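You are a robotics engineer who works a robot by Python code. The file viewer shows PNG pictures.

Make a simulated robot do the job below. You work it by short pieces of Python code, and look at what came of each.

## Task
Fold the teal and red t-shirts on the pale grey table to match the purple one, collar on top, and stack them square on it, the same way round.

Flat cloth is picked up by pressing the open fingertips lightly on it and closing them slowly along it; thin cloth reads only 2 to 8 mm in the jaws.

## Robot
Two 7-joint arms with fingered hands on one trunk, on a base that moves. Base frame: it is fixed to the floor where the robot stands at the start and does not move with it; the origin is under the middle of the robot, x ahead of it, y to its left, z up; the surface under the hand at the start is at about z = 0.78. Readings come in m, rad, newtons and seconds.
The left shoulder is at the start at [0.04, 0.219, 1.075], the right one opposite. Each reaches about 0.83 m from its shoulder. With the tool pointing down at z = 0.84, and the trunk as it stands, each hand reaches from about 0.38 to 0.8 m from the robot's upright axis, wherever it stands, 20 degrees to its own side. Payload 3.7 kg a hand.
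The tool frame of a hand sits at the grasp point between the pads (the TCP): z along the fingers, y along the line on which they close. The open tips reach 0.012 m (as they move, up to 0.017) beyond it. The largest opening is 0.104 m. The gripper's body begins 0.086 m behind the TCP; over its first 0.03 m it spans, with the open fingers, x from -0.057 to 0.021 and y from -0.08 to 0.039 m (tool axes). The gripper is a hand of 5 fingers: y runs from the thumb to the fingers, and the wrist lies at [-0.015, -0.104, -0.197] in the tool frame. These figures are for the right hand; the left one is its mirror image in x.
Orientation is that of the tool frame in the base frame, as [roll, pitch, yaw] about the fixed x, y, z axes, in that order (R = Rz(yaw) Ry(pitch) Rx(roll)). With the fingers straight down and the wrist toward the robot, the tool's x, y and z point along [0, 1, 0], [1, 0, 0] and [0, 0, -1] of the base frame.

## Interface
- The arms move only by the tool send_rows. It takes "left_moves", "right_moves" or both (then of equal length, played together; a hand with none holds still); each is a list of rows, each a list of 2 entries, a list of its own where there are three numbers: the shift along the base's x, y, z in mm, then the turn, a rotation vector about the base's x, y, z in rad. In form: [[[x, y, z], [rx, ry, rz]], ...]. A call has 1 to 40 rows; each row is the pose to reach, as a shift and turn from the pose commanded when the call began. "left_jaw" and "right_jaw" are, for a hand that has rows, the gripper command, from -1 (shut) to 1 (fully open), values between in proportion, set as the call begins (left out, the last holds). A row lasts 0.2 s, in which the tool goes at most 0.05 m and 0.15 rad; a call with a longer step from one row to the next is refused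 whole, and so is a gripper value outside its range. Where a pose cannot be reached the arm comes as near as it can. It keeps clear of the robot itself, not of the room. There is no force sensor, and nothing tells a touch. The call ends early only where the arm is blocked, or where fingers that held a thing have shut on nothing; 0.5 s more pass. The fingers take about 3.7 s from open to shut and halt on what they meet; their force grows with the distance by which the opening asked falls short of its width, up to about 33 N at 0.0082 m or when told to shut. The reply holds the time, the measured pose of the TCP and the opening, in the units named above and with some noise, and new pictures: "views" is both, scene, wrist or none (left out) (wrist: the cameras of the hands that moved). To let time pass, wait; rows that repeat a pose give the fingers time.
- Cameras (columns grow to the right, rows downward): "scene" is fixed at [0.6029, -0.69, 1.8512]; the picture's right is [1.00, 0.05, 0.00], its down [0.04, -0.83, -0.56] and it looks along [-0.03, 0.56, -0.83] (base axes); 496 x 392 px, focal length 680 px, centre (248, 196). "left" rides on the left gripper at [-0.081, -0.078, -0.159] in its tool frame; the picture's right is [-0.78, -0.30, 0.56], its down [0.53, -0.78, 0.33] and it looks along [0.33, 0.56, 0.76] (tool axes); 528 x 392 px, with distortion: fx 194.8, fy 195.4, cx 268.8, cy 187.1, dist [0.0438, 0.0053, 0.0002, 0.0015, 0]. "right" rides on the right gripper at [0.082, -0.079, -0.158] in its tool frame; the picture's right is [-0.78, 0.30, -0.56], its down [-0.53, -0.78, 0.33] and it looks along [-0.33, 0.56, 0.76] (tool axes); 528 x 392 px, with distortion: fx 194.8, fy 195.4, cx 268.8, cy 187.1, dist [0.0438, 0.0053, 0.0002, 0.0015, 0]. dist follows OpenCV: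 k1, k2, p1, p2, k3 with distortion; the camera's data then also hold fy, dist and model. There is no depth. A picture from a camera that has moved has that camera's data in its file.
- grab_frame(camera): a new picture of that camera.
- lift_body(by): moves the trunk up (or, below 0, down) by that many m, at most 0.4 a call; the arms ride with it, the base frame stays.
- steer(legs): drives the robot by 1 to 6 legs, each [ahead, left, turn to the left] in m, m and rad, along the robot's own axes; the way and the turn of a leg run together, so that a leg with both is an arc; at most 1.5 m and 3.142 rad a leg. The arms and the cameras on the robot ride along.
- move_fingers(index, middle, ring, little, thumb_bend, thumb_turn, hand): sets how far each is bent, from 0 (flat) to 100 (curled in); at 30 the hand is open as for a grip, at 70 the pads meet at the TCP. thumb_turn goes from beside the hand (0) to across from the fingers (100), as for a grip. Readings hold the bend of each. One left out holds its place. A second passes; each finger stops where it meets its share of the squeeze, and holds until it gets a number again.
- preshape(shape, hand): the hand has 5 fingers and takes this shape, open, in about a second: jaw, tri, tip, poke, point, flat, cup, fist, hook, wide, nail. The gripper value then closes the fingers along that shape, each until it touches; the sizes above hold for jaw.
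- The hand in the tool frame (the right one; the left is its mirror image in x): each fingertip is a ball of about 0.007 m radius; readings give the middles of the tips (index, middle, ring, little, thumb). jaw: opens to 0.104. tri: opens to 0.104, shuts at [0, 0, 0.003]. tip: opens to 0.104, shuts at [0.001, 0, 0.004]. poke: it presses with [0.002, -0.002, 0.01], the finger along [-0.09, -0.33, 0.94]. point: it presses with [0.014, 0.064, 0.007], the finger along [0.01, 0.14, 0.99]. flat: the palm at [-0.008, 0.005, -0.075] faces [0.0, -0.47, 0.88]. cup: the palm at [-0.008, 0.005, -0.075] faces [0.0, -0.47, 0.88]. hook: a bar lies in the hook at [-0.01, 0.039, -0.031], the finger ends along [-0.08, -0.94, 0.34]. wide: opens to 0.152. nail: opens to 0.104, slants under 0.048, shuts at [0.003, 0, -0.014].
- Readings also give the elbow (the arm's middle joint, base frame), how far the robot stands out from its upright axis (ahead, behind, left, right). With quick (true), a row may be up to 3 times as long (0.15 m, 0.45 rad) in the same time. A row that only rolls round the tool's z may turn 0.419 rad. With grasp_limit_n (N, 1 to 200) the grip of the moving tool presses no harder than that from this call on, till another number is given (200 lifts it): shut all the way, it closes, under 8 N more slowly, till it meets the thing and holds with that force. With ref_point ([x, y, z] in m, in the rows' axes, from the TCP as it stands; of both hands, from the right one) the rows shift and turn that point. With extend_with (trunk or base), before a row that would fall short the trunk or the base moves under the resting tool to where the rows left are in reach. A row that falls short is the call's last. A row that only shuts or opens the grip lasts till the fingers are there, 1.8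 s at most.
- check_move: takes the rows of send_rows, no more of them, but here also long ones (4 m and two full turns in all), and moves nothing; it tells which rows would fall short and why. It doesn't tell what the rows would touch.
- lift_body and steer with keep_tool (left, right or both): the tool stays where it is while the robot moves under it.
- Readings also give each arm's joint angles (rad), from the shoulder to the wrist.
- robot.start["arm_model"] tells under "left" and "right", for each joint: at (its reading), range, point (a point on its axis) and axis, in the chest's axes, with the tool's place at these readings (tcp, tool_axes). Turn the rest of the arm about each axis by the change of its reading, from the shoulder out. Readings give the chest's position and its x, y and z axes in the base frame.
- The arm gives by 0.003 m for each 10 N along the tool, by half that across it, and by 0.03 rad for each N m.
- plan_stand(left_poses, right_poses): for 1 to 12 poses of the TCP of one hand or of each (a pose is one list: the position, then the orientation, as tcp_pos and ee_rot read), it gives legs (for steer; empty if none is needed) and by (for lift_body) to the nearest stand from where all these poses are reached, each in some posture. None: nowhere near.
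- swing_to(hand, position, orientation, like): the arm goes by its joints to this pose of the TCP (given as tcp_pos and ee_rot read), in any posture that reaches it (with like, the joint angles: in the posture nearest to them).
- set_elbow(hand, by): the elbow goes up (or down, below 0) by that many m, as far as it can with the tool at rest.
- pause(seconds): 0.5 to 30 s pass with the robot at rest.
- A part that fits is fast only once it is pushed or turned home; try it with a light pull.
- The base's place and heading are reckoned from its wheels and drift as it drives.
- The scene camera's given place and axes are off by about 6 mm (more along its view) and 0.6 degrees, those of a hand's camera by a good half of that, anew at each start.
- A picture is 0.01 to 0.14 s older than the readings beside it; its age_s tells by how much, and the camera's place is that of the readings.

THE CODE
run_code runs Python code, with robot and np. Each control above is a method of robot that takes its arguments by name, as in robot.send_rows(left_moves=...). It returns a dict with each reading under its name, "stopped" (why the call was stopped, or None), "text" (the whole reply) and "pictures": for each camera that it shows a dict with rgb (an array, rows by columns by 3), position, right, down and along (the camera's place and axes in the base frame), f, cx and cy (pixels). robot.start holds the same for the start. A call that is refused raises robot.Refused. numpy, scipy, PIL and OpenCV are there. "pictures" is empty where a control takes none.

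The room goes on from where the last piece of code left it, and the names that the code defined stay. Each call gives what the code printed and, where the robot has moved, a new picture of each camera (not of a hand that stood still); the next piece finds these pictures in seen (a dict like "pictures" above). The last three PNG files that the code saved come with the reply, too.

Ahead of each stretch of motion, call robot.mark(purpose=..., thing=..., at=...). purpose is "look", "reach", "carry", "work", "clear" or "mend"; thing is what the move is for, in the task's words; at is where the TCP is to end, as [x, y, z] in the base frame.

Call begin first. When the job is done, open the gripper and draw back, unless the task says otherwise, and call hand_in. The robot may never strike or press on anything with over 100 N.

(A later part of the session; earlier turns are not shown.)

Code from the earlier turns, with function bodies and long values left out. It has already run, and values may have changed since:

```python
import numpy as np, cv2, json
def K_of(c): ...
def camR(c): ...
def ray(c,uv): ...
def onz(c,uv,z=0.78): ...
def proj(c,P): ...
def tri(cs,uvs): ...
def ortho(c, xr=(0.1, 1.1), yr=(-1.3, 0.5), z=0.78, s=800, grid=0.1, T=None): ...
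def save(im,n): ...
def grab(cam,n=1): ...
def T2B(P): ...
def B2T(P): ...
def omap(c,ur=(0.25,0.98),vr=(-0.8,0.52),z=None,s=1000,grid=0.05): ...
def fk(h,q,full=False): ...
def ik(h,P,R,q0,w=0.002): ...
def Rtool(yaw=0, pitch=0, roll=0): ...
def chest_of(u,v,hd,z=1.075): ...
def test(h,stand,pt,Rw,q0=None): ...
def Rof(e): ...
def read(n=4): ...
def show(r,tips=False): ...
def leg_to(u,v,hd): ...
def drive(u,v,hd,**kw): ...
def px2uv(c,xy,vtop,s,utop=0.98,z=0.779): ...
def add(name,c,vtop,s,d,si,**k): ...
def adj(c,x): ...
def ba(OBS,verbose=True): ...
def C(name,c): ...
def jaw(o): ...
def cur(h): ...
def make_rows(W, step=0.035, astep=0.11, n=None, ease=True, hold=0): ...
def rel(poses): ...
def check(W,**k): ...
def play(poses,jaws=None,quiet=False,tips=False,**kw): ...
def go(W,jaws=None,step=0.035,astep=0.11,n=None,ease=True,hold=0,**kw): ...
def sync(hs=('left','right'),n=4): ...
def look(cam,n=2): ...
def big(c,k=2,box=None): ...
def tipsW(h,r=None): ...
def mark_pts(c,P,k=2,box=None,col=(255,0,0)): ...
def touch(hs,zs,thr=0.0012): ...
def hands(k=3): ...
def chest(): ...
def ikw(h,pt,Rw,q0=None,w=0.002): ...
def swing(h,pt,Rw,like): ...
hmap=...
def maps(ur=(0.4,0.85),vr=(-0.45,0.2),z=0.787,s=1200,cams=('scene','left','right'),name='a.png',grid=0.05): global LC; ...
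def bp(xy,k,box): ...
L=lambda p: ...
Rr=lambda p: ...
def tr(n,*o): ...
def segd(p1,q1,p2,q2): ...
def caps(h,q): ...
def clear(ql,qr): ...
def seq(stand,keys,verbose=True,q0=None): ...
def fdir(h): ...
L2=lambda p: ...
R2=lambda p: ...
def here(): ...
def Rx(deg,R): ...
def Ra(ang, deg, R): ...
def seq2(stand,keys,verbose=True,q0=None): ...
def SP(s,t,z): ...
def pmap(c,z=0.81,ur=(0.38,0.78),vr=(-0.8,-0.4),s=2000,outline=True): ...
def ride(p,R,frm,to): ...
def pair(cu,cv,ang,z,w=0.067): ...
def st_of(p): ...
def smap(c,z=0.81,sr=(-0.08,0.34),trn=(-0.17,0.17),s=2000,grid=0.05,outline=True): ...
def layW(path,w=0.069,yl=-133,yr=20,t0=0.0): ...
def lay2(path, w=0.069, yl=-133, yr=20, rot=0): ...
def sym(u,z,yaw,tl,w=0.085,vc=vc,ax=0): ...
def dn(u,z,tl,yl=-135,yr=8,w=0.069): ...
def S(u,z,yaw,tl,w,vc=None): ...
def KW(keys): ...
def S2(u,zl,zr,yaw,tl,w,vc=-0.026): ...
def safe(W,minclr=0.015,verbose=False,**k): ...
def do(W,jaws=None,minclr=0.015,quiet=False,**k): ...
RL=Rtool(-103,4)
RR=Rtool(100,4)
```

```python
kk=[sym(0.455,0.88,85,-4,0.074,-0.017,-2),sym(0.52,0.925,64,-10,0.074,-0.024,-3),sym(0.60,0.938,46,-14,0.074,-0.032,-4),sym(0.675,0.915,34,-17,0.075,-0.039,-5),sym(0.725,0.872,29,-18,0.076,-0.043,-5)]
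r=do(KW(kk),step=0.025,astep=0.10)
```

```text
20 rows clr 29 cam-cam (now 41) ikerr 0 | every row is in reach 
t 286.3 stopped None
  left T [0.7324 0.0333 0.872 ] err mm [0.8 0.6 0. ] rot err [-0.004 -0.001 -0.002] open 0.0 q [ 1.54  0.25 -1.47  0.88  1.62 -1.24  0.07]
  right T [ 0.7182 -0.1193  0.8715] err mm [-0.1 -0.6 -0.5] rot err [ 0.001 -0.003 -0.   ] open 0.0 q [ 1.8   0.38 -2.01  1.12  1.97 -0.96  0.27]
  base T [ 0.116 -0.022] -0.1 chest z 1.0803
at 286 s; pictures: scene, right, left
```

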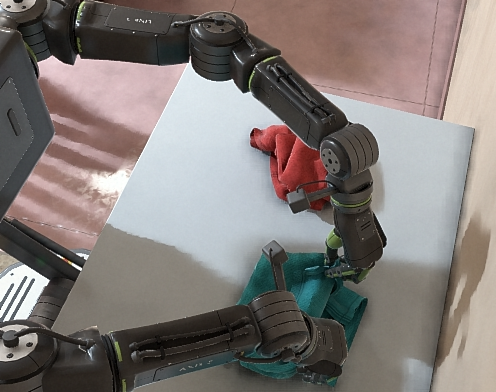

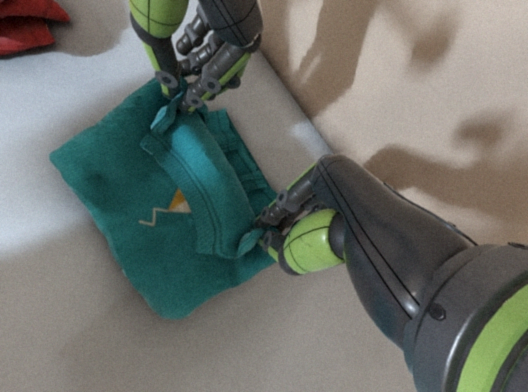

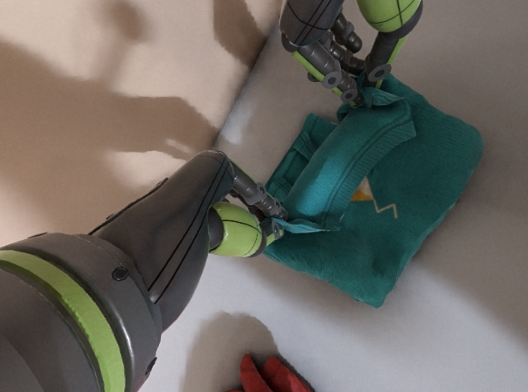

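```python
maps((0.5,0.88),(-0.25,0.2),z=0.787,s=1300)
save(np.hstack([big(LC['left'],2),big(LC['right'],2)]),'l.png')
save(big(LC['scene'],3,(130,180,450,392)),'s.png')
```

```text
at 286 s; pictures: a.png, s.png
```

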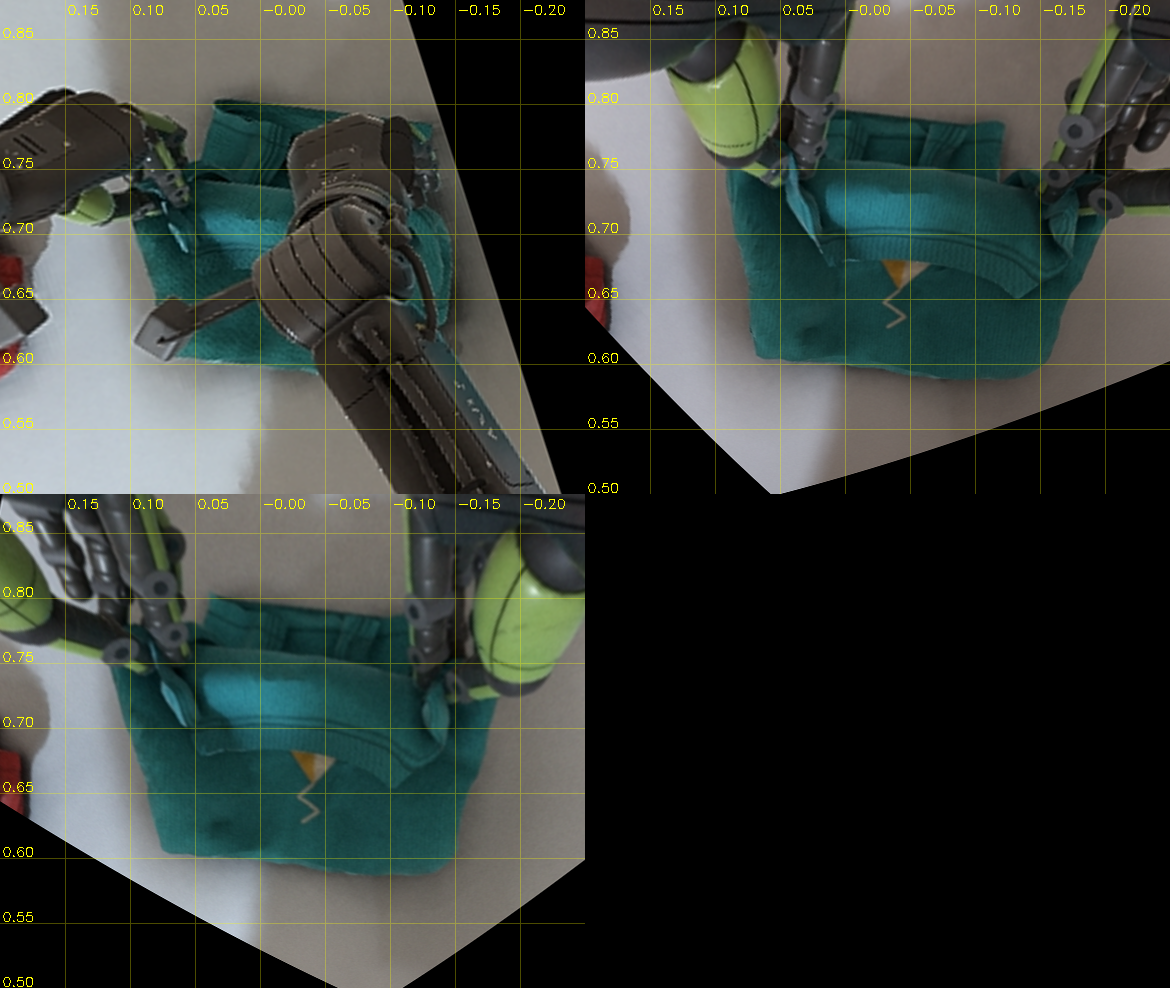

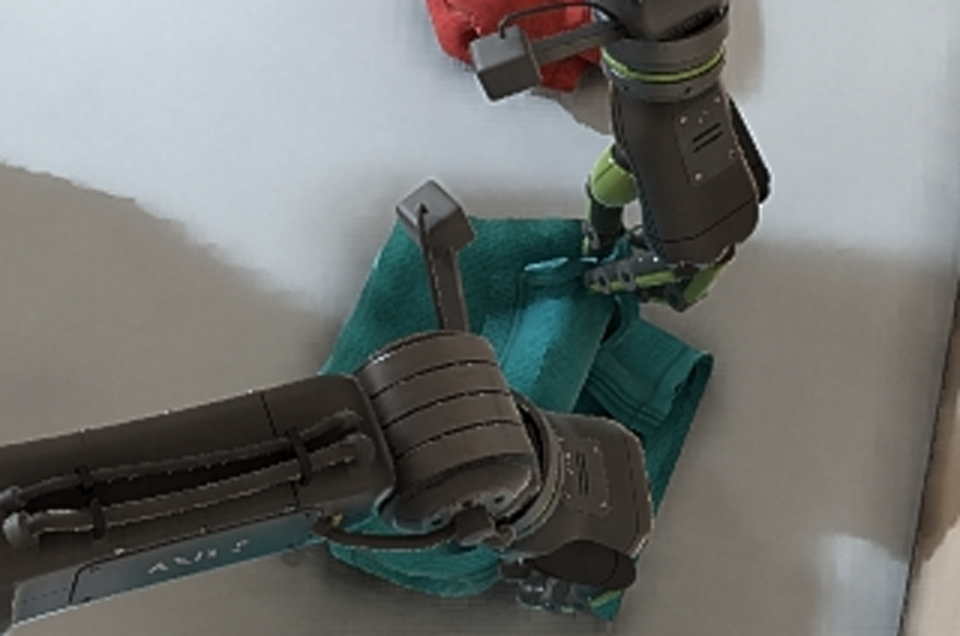

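```python
kk=[sym(0.742,0.85,28,-16,0.077,-0.044,-5),sym(0.75,0.832,28,-14,0.078,-0.045,-5)]
r=do(KW(kk),step=0.014,quiet=True)
r=go(KW([sym(0.755,0.833,28,-13,0.078,-0.045,-5)]),jaws={'left':0.03,'right':0.03},n=3,hold=2,ease=False,quiet=True)
kk=[sym(0.772,0.845,28,-9,0.079,-0.046,-5),sym(0.772,0.885,28,-4,0.08,-0.046,-5)]
r=do(KW(kk),step=0.018)
```

```text
5 rows clr 27 cam-cam (now 31) ikerr 0 | every row is in reach 
5 rows clr 30 cam-cam (now 30) ikerr 0 | every row is in reach 
t 291.0 stopped None
  left T [0.7796 0.0338 0.8853] err mm [0.6 0.1 0.3] rot err [-0.002  0.005 -0.002] open 0.032 q [ 1.56  0.27 -1.5   0.92  1.51 -1.03  0.08]
  right T [ 0.7651 -0.1265  0.8847] err mm [ 0.1 -0.8 -0.3] rot err [0.    0.    0.002] open 0.031 q [ 1.85  0.38 -2.08  1.15  1.81 -0.76  0.35]
  base T [ 0.116 -0.022] -0.1 chest z 1.0789
at 291 s; pictures: scene, right, left
```

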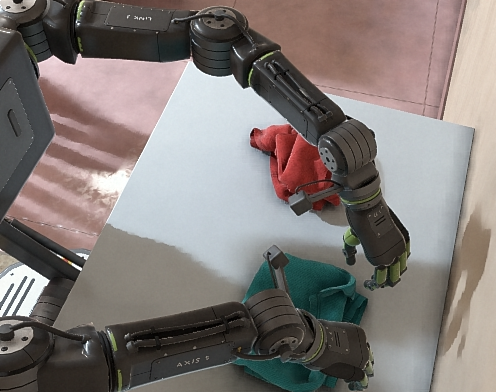

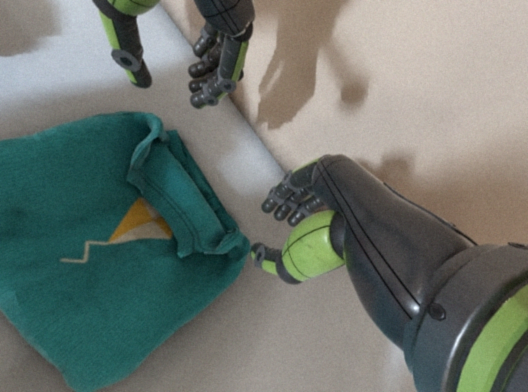

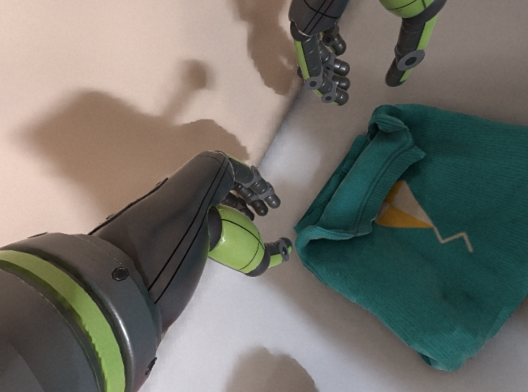

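```python
maps((0.54,0.88),(-0.2,0.12),z=0.805,s=2000)
save(np.hstack([big(LC['left'],3,(230,60,528,340)),big(LC['right'],3,(0,60,298,340))]),'l.png')
print(B2T(LC['left']['position']),B2T(LC['right']['position']))
```

```text
[0.682 0.011 1.053] [ 0.674 -0.082  1.051]
at 291 s; pictures: a.png, l.png
```

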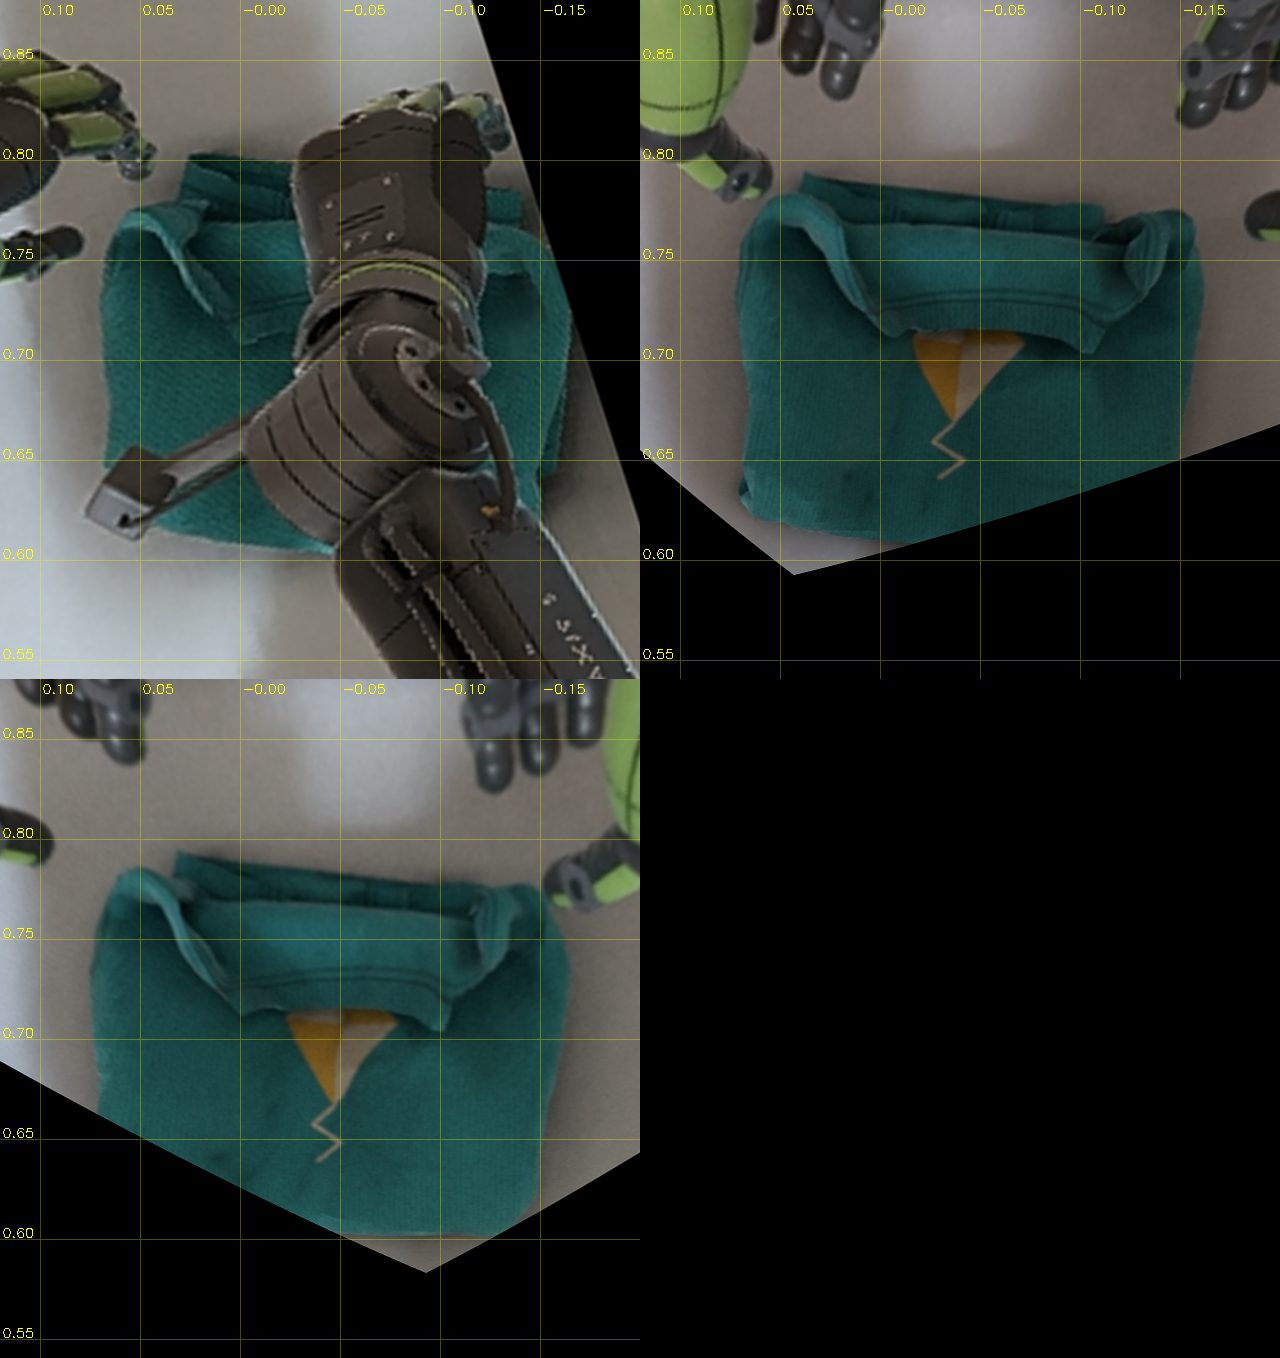

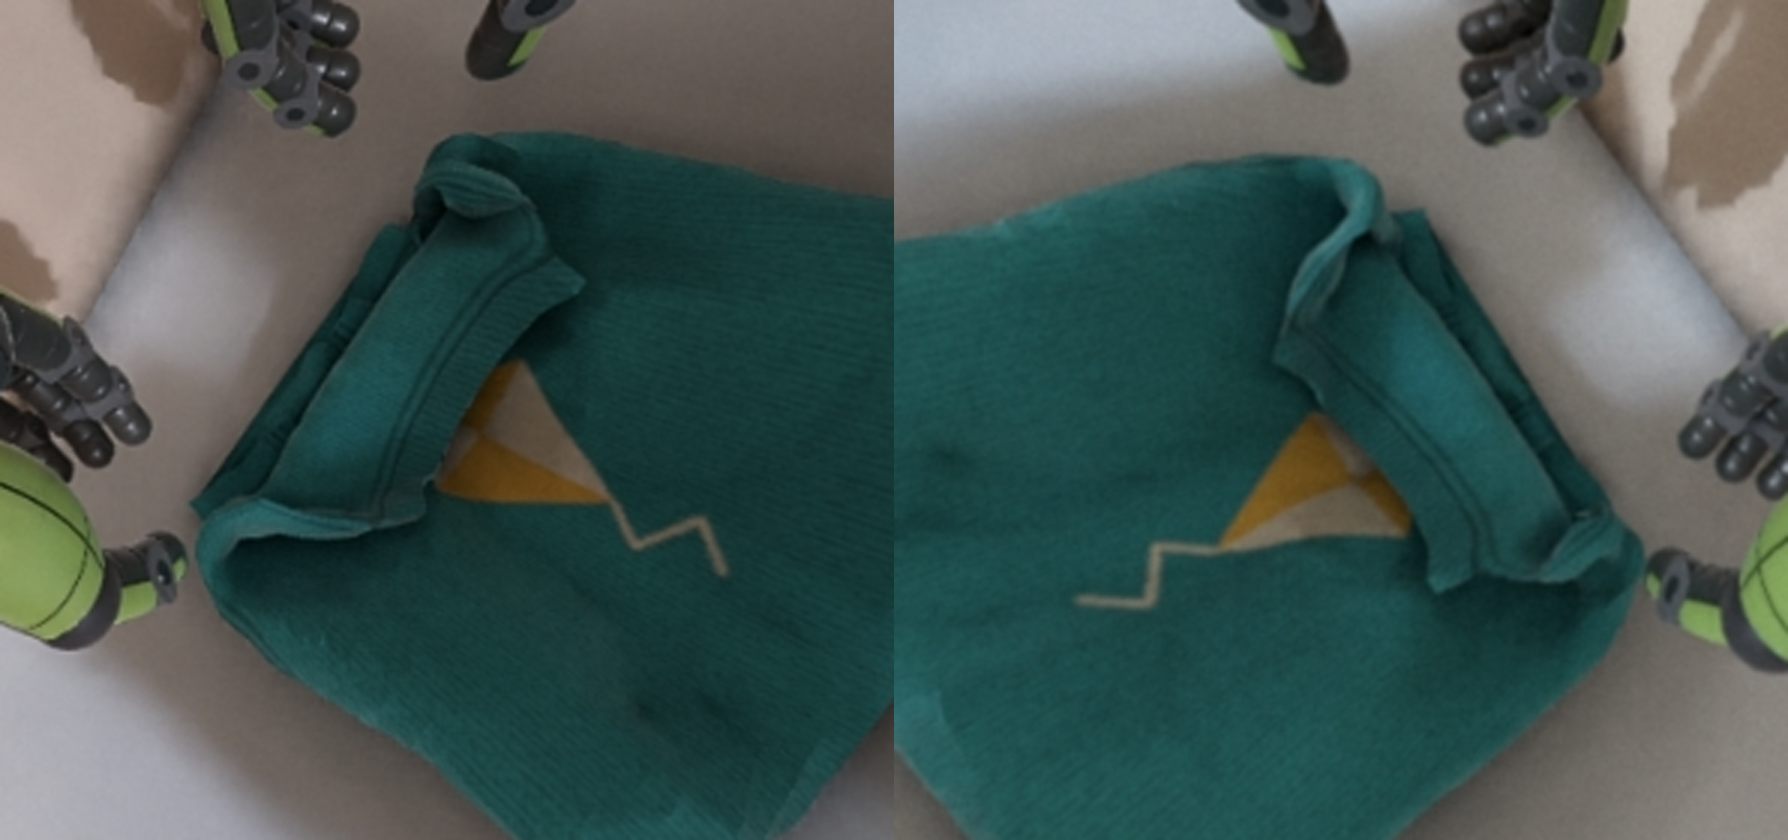

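```python
robot.mark(purpose='work',thing='teal t-shirt',at=T2B((0.76,-0.04,0.81)).tolist())
Rp=Rtool(0,5)
W={'left':[((0.765,0.075,0.89),Rtool(-48,0)),((0.75,0.105,0.88),Rtool(-70,2)),((0.75,0.105,0.875),Rtool(-74,2))],
   'right':[((0.72,-0.10,0.875),Rtool(18,2)),((0.682,-0.045,0.845),Rtool(3,5)),((0.68,-0.04,0.803),Rp)]}
r=do(W,step=0.025,jaws={'right':0.008,'left':0.06},quiet=True)
r=go({'right':[((0.68,-0.04,0.7935),Rp)]},n=2)
print(np.round(B2T(tipsW('right')),4))
hands()
```

```text
10 rows clr 41 cam-cam (now 35) ikerr 0 | every row is in reach 
t 295.1 stopped None
  left T [0.7505 0.1051 0.875 ] err mm [0.5 0.1 0. ] rot err [-0.003  0.003  0.002] open 0.0584 q [ 1.44  0.4  -1.26  0.81  1.86 -1.26 -0.97]
  right T [ 0.6792 -0.0404  0.7938] err mm [-0.8 -0.4  0.3] rot err [ 0.    -0.     0.004] open 0.0076 q [ 1.77  0.22 -2.15  1.62  0.9  -1.    1.76]
  base T [ 0.116 -0.022] -0.1 chest z 1.0768
[[ 0.691 -0.034  0.791]
 [ 0.691 -0.051  0.791]
 [ 0.691 -0.067  0.796]
 [ 0.691 -0.083  0.807]
 [ 0.668 -0.04   0.79 ]]
at 296 s; pictures: scene, right, left, hands.png
```

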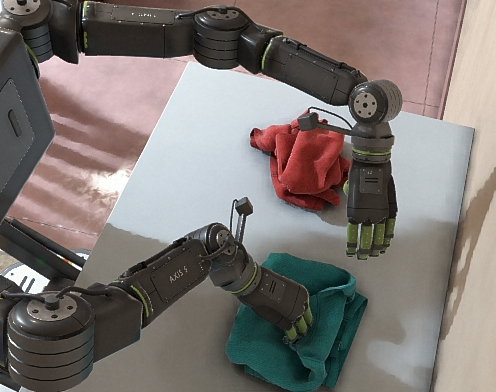

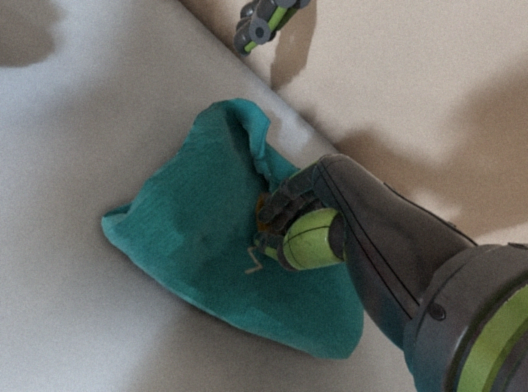

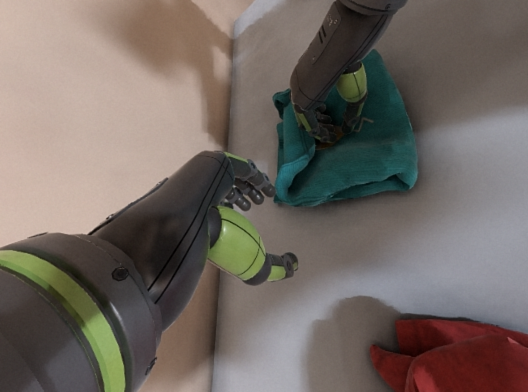

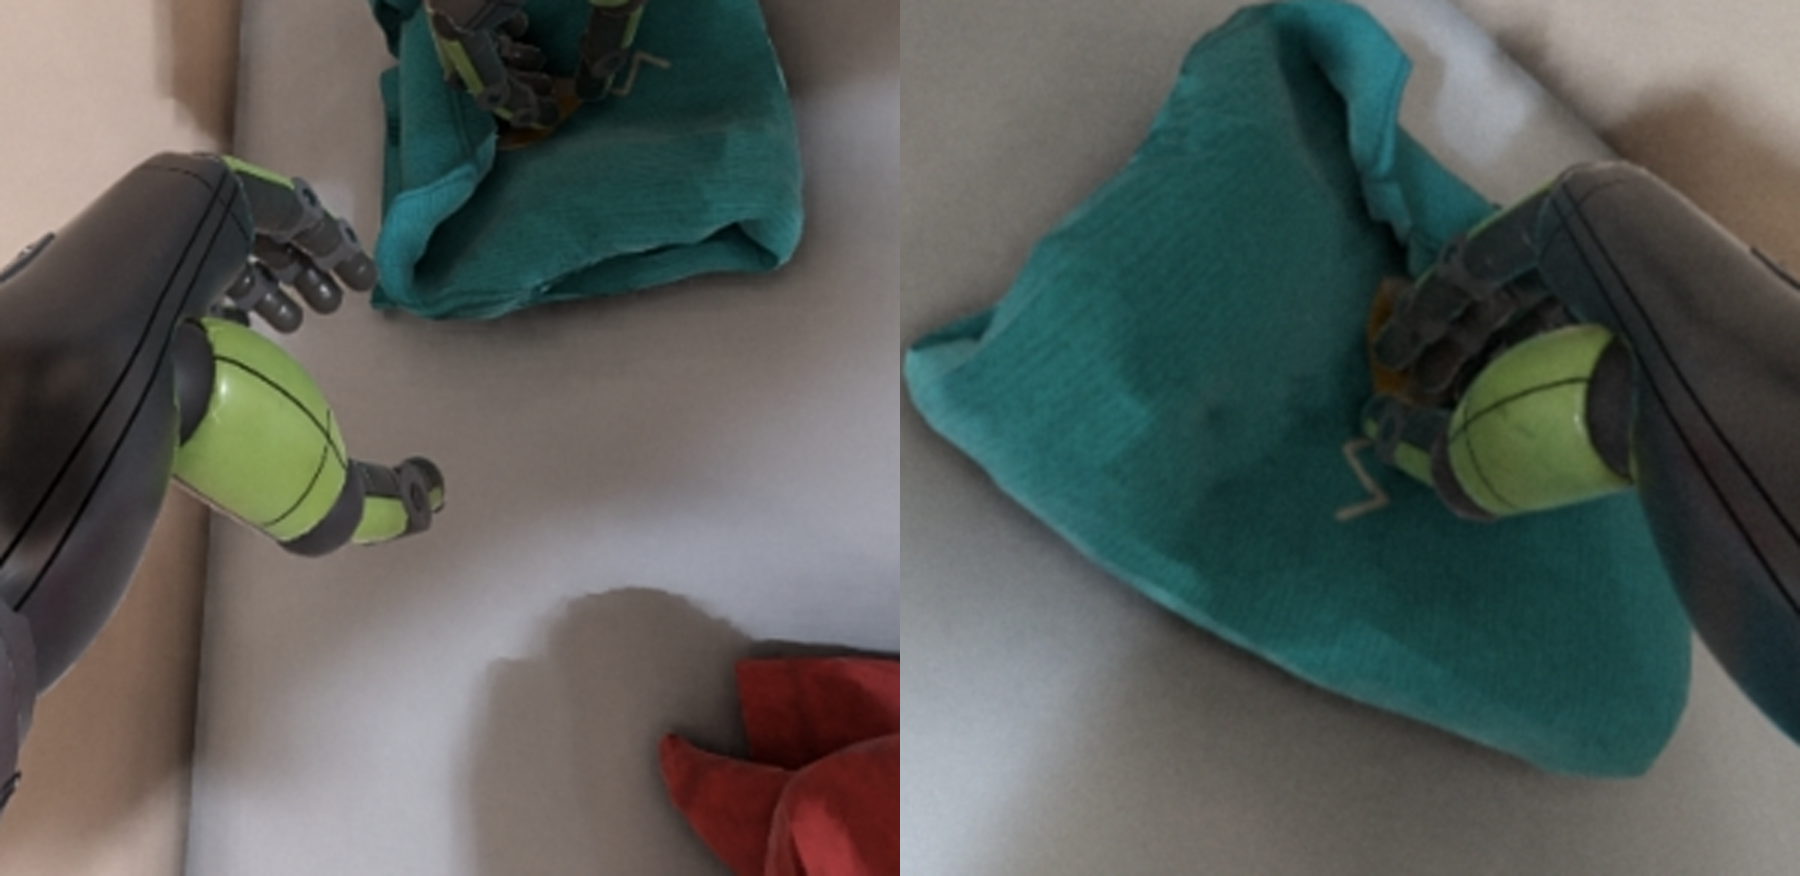

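```python
r=go({'right':[((0.704,-0.04,0.7965),Rp),((0.728,-0.04,0.7955),Rp)]},jaws={'right':0.104},n=16,hold=1,ease=False)
print(np.round(B2T(tipsW('right')),4))
hands()
```

```text
t 303.2 stopped None
  left T [0.7505 0.1052 0.8749] err mm [ 0.5  0.2 -0.1] rot err [-0.003  0.003  0.002] open 0.0584 q [ 1.45  0.41 -1.28  0.81  1.88 -1.26 -0.98]
  right T [ 0.7272 -0.0402  0.7954] err mm [-0.8 -0.2 -0.1] rot err [-0.     0.002  0.004] open 0.0931 q [ 1.65  0.22 -2.01  1.39  0.92 -0.98  1.52]
  base T [ 0.116 -0.022] -0.1 chest z 1.0777
[[ 0.785 -0.034  0.797]
 [ 0.786 -0.051  0.797]
 [ 0.787 -0.067  0.8  ]
 [ 0.782 -0.083  0.819]
 [ 0.67  -0.041  0.789]]
at 304 s; pictures: scene, right, hands.png
```

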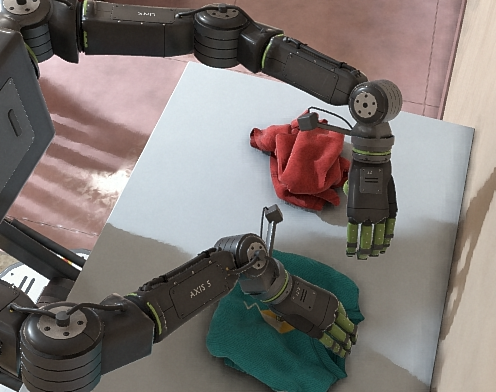

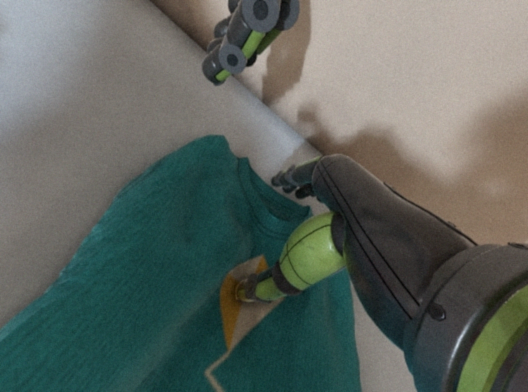

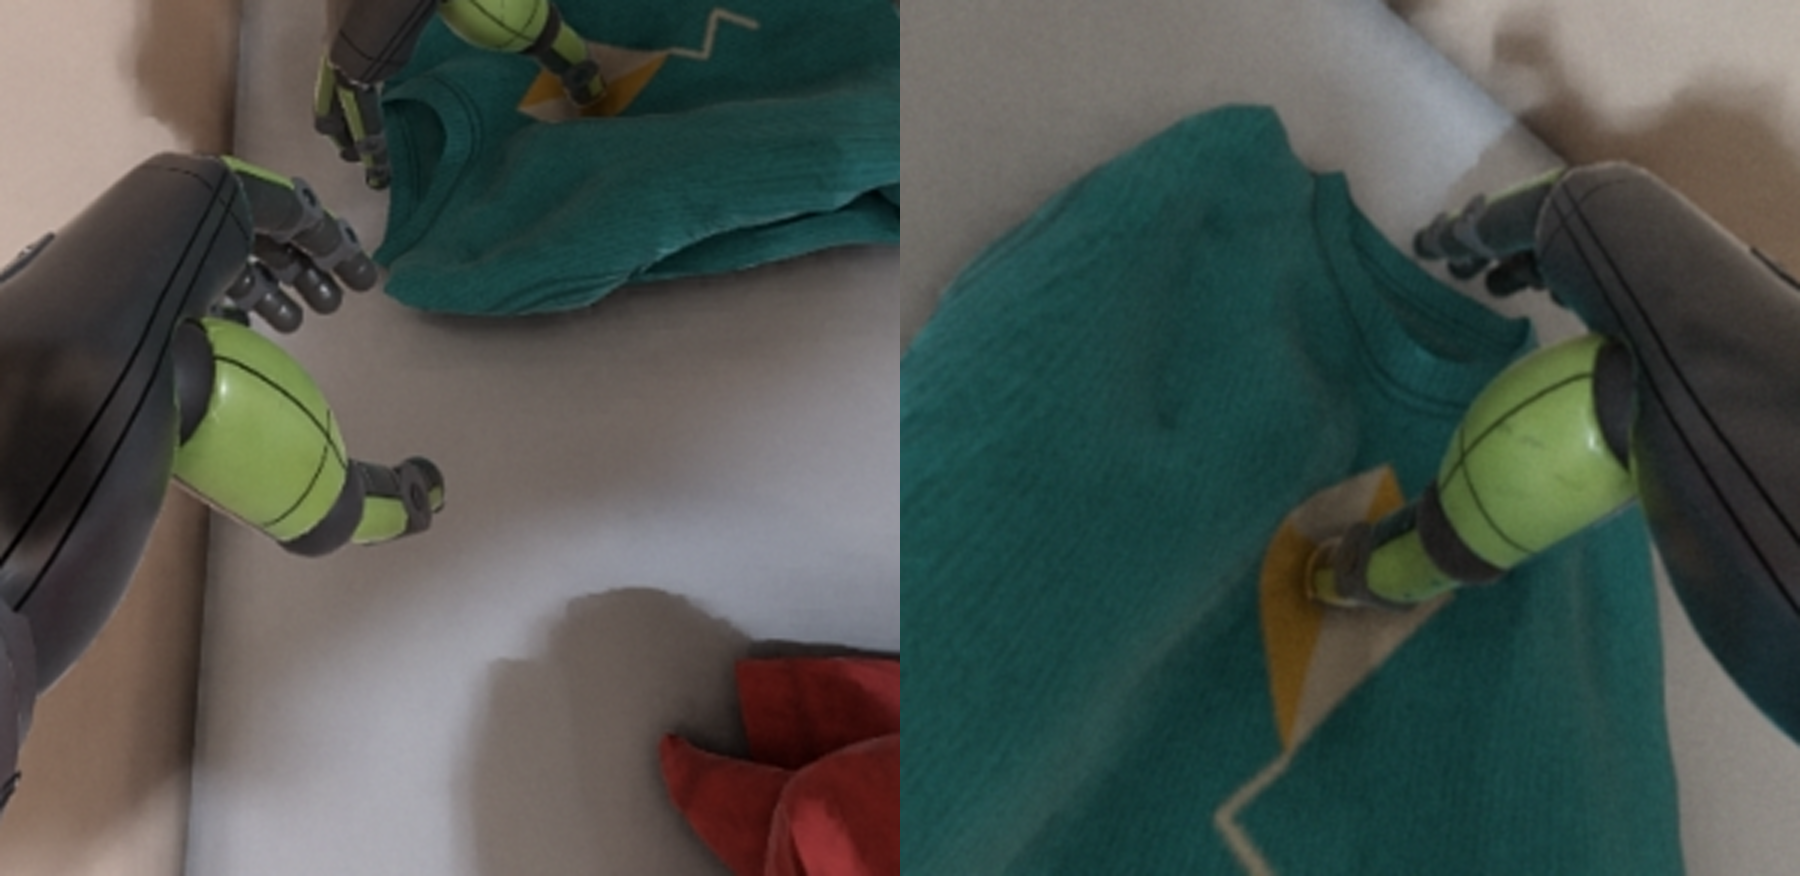

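```python
robot.mark(purpose='reach',thing='teal t-shirt',at=T2B((0.70,-0.14,0.79)).tolist())
W={'right':[((0.728,-0.042,0.84),Rtool(2,4)),((0.715,-0.10,0.875),Rtool(38,3)),((0.70,-0.15,0.875),Rtool(72,2))],
   'left':[((0.745,0.10,0.876),Rtool(-75,2)),((0.725,0.08,0.876),Rtool(-78,2)),((0.71,0.06,0.875),Rtool(-82,2))]}
r=do(W,step=0.03,astep=0.12,jaws={'right':0.06})
```

```text
15 rows clr 73 fing-palm (now 83) ikerr 0 | every row is in reach 
t 308.1 stopped None
  left T [0.7104 0.0593 0.8749] err mm [ 0.4 -0.7 -0.1] rot err [0.001 0.005 0.   ] open 0.0584 q [ 1.42  0.42 -1.28  1.01  1.86 -1.26 -0.92]
  right T [ 0.6998 -0.1508  0.8752] err mm [-0.2 -0.8  0.2] rot err [0.004 0.001 0.001] open 0.0581 q [ 1.57  0.62 -1.6   1.23  2.05 -1.02 -0.8 ]
  base T [ 0.116 -0.022] -0.1 chest z 1.078
at 308 s; pictures: scene, right, left
```

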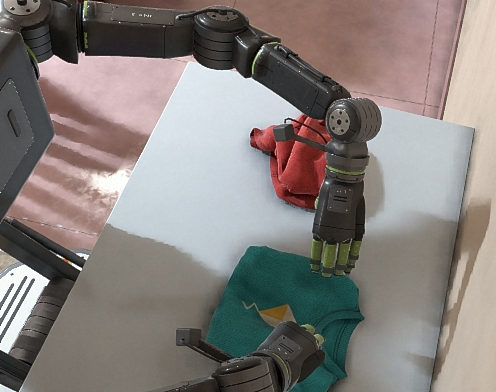

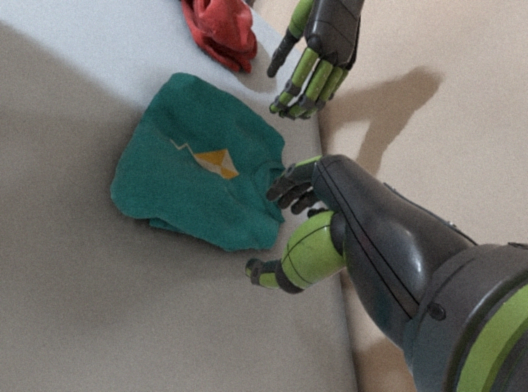

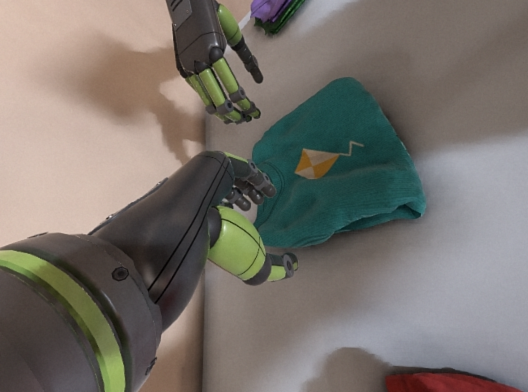

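```python
maps((0.5,0.84),(-0.21,0.13),z=0.80,s=2000)
hands()
print(B2T(LC['left']['position']),B2T(LC['right']['position']))
```

```text
[0.621 0.133 1.033] [ 0.597 -0.203  1.032]
at 308 s; pictures: a.png, hands.png
```

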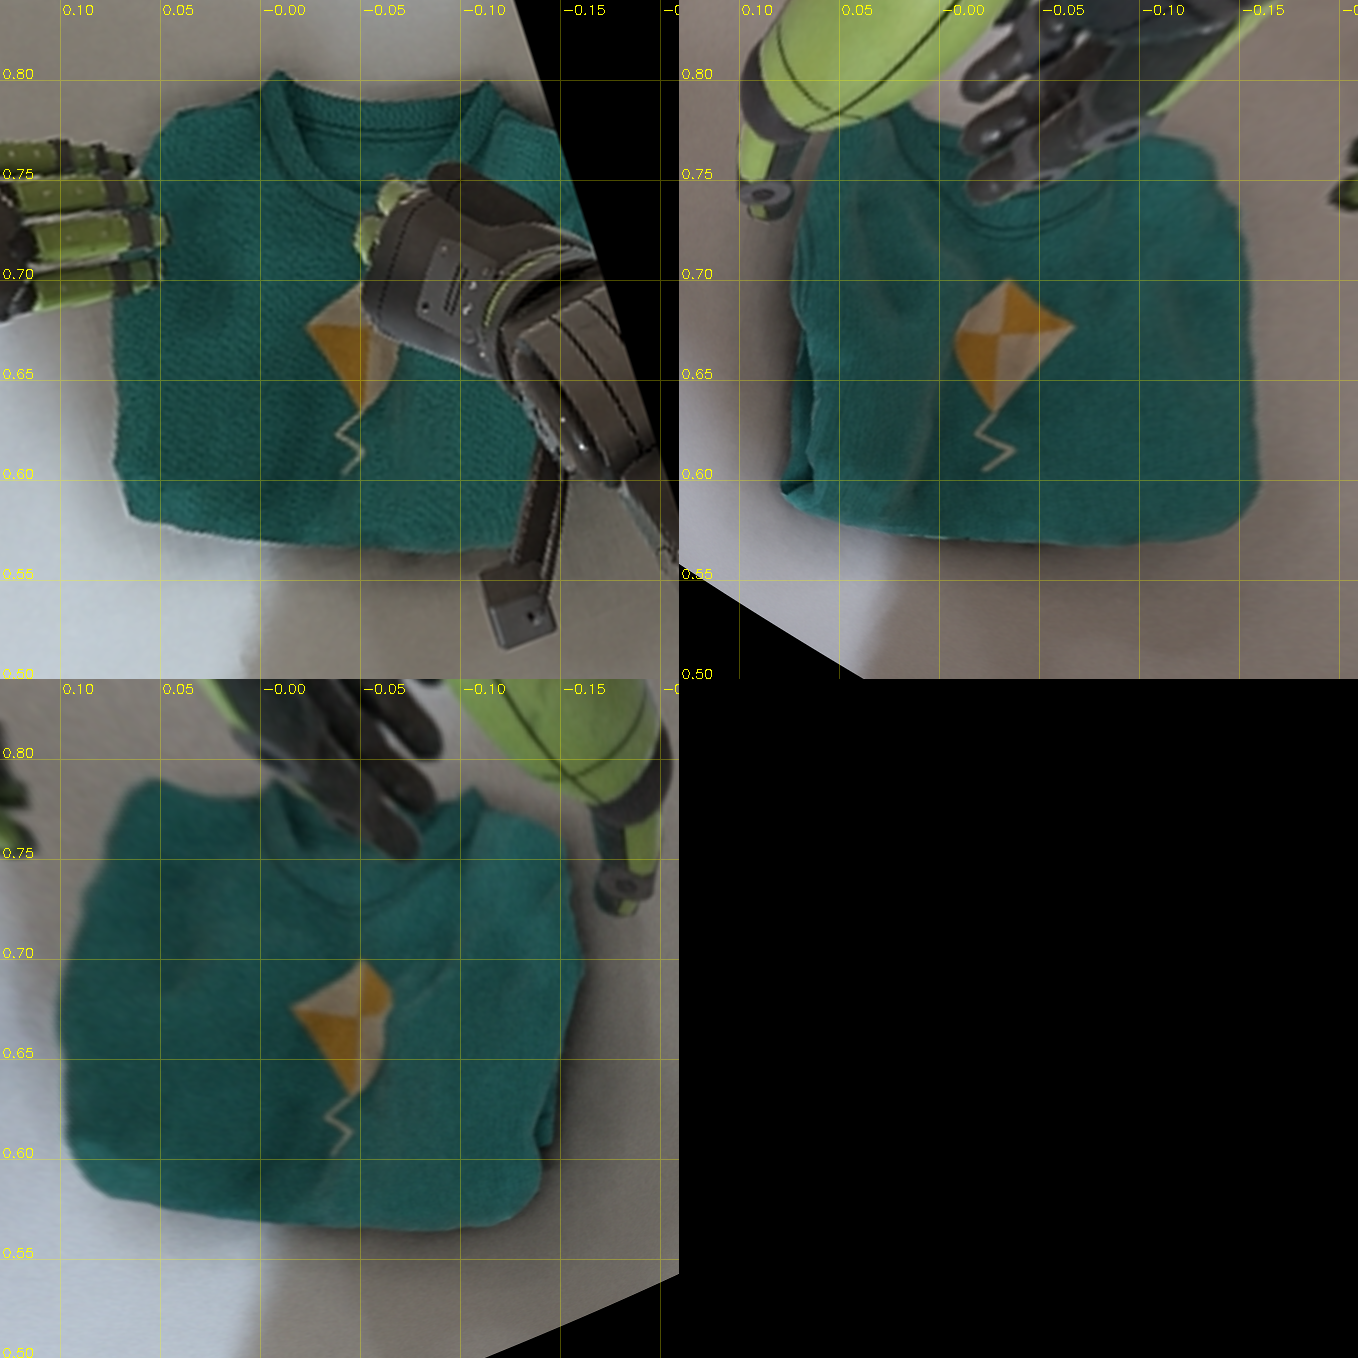

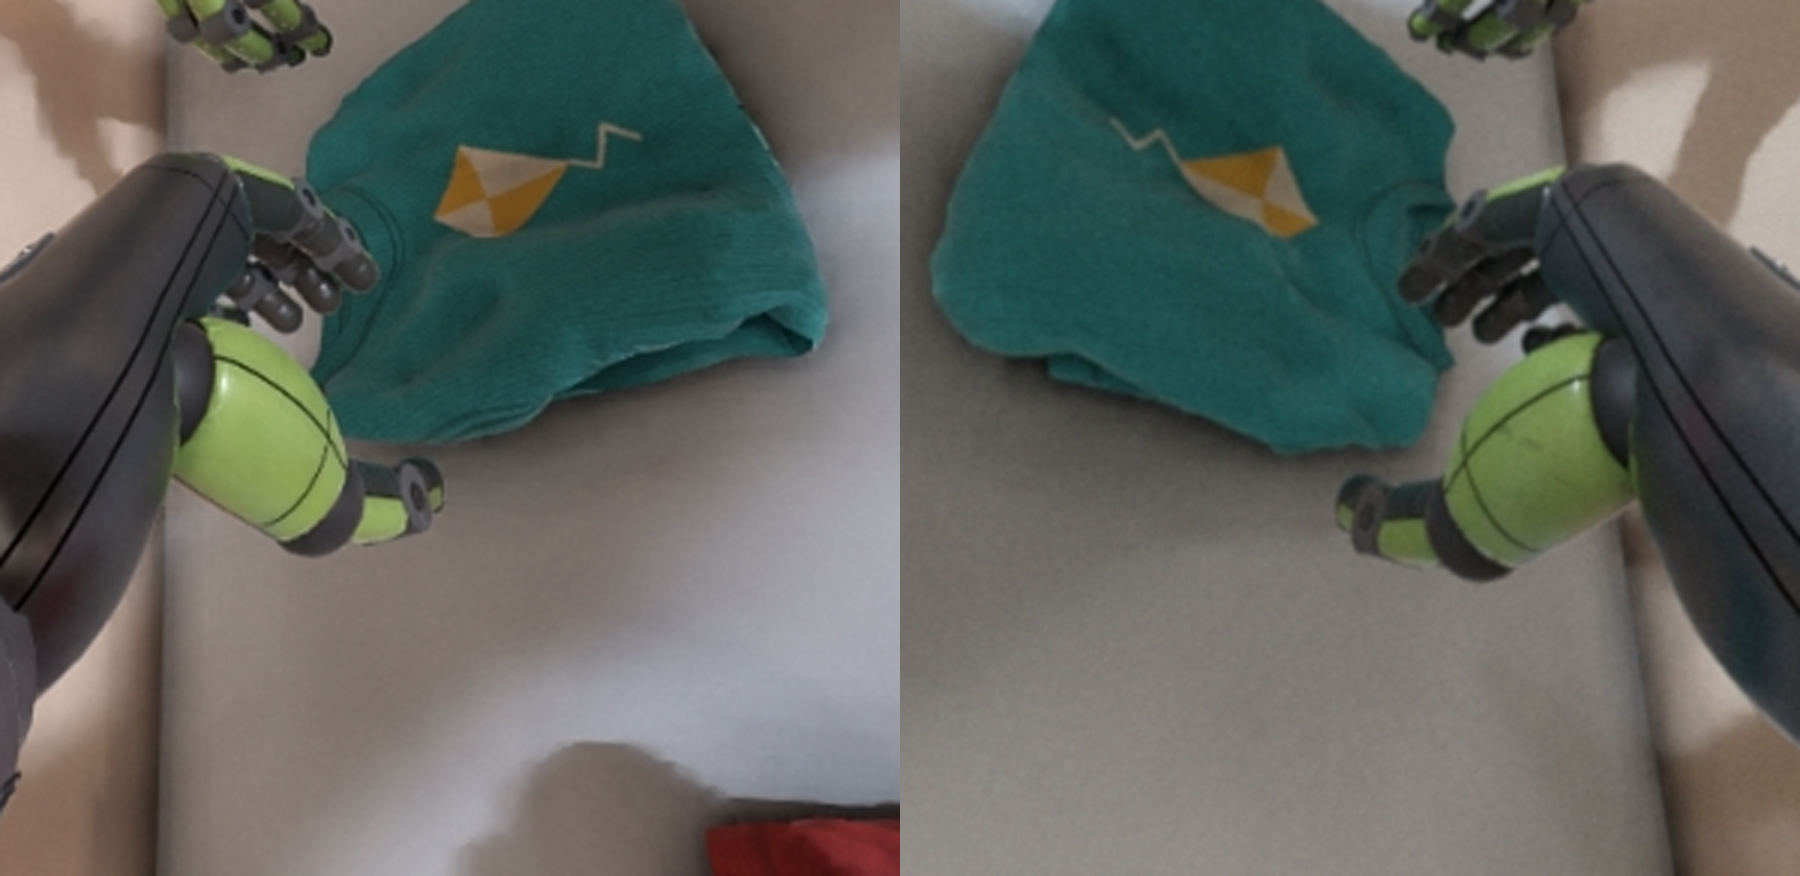

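```python
RL=Rtool(-84,4); RR=Rtool(78,4)
r=do({'left':[((0.712,0.051,0.835),RL),((0.712,0.051,0.80),RL)],'right':[((0.708,-0.137,0.835),RR),((0.708,-0.137,0.801),RR)]},jaws={'left':0.058,'right':0.06},step=0.016,quiet=True)
r=go({'left':[((0.712,0.051,0.7895),RL)],'right':[((0.708,-0.137,0.7905),RR)]},n=2,hold=1)
for h in ['left','right']: print(h,np.round(B2T(tipsW(h)),4)[[0,1,2,4]].tolist())
hands()
```

```text
7 rows clr 94 fing-fing (now 114) ikerr 0 | every row is in reach 
t 310.8 stopped None
  left T [0.7122 0.0498 0.7911] err mm [ 0.2 -1.2  1.6] rot err [-0.002  0.002 -0.004] open 0.0574 q [ 1.28  0.36 -1.28  0.89  1.88 -1.17 -1.12]
  right T [ 0.7073 -0.1376  0.7923] err mm [-0.7 -0.6  1.8] rot err [ 0.004 -0.003  0.001] open 0.0581 q [ 1.39  0.53 -1.56  1.04  2.1  -0.99 -1.08]
  base T [ 0.116 -0.022] -0.1 chest z 1.0788
left [[0.7098, 0.0135, 0.7895], [0.727, 0.0149, 0.79], [0.7436, 0.0168, 0.7938], [0.7075, 0.0859, 0.7853]]
right [[0.7096, -0.1004, 0.7913], [0.7261, -0.1038, 0.7915], [0.741, -0.1053, 0.7943], [0.7009, -0.1748, 0.7866]]
at 311 s; pictures: scene, right, left, hands.png
```

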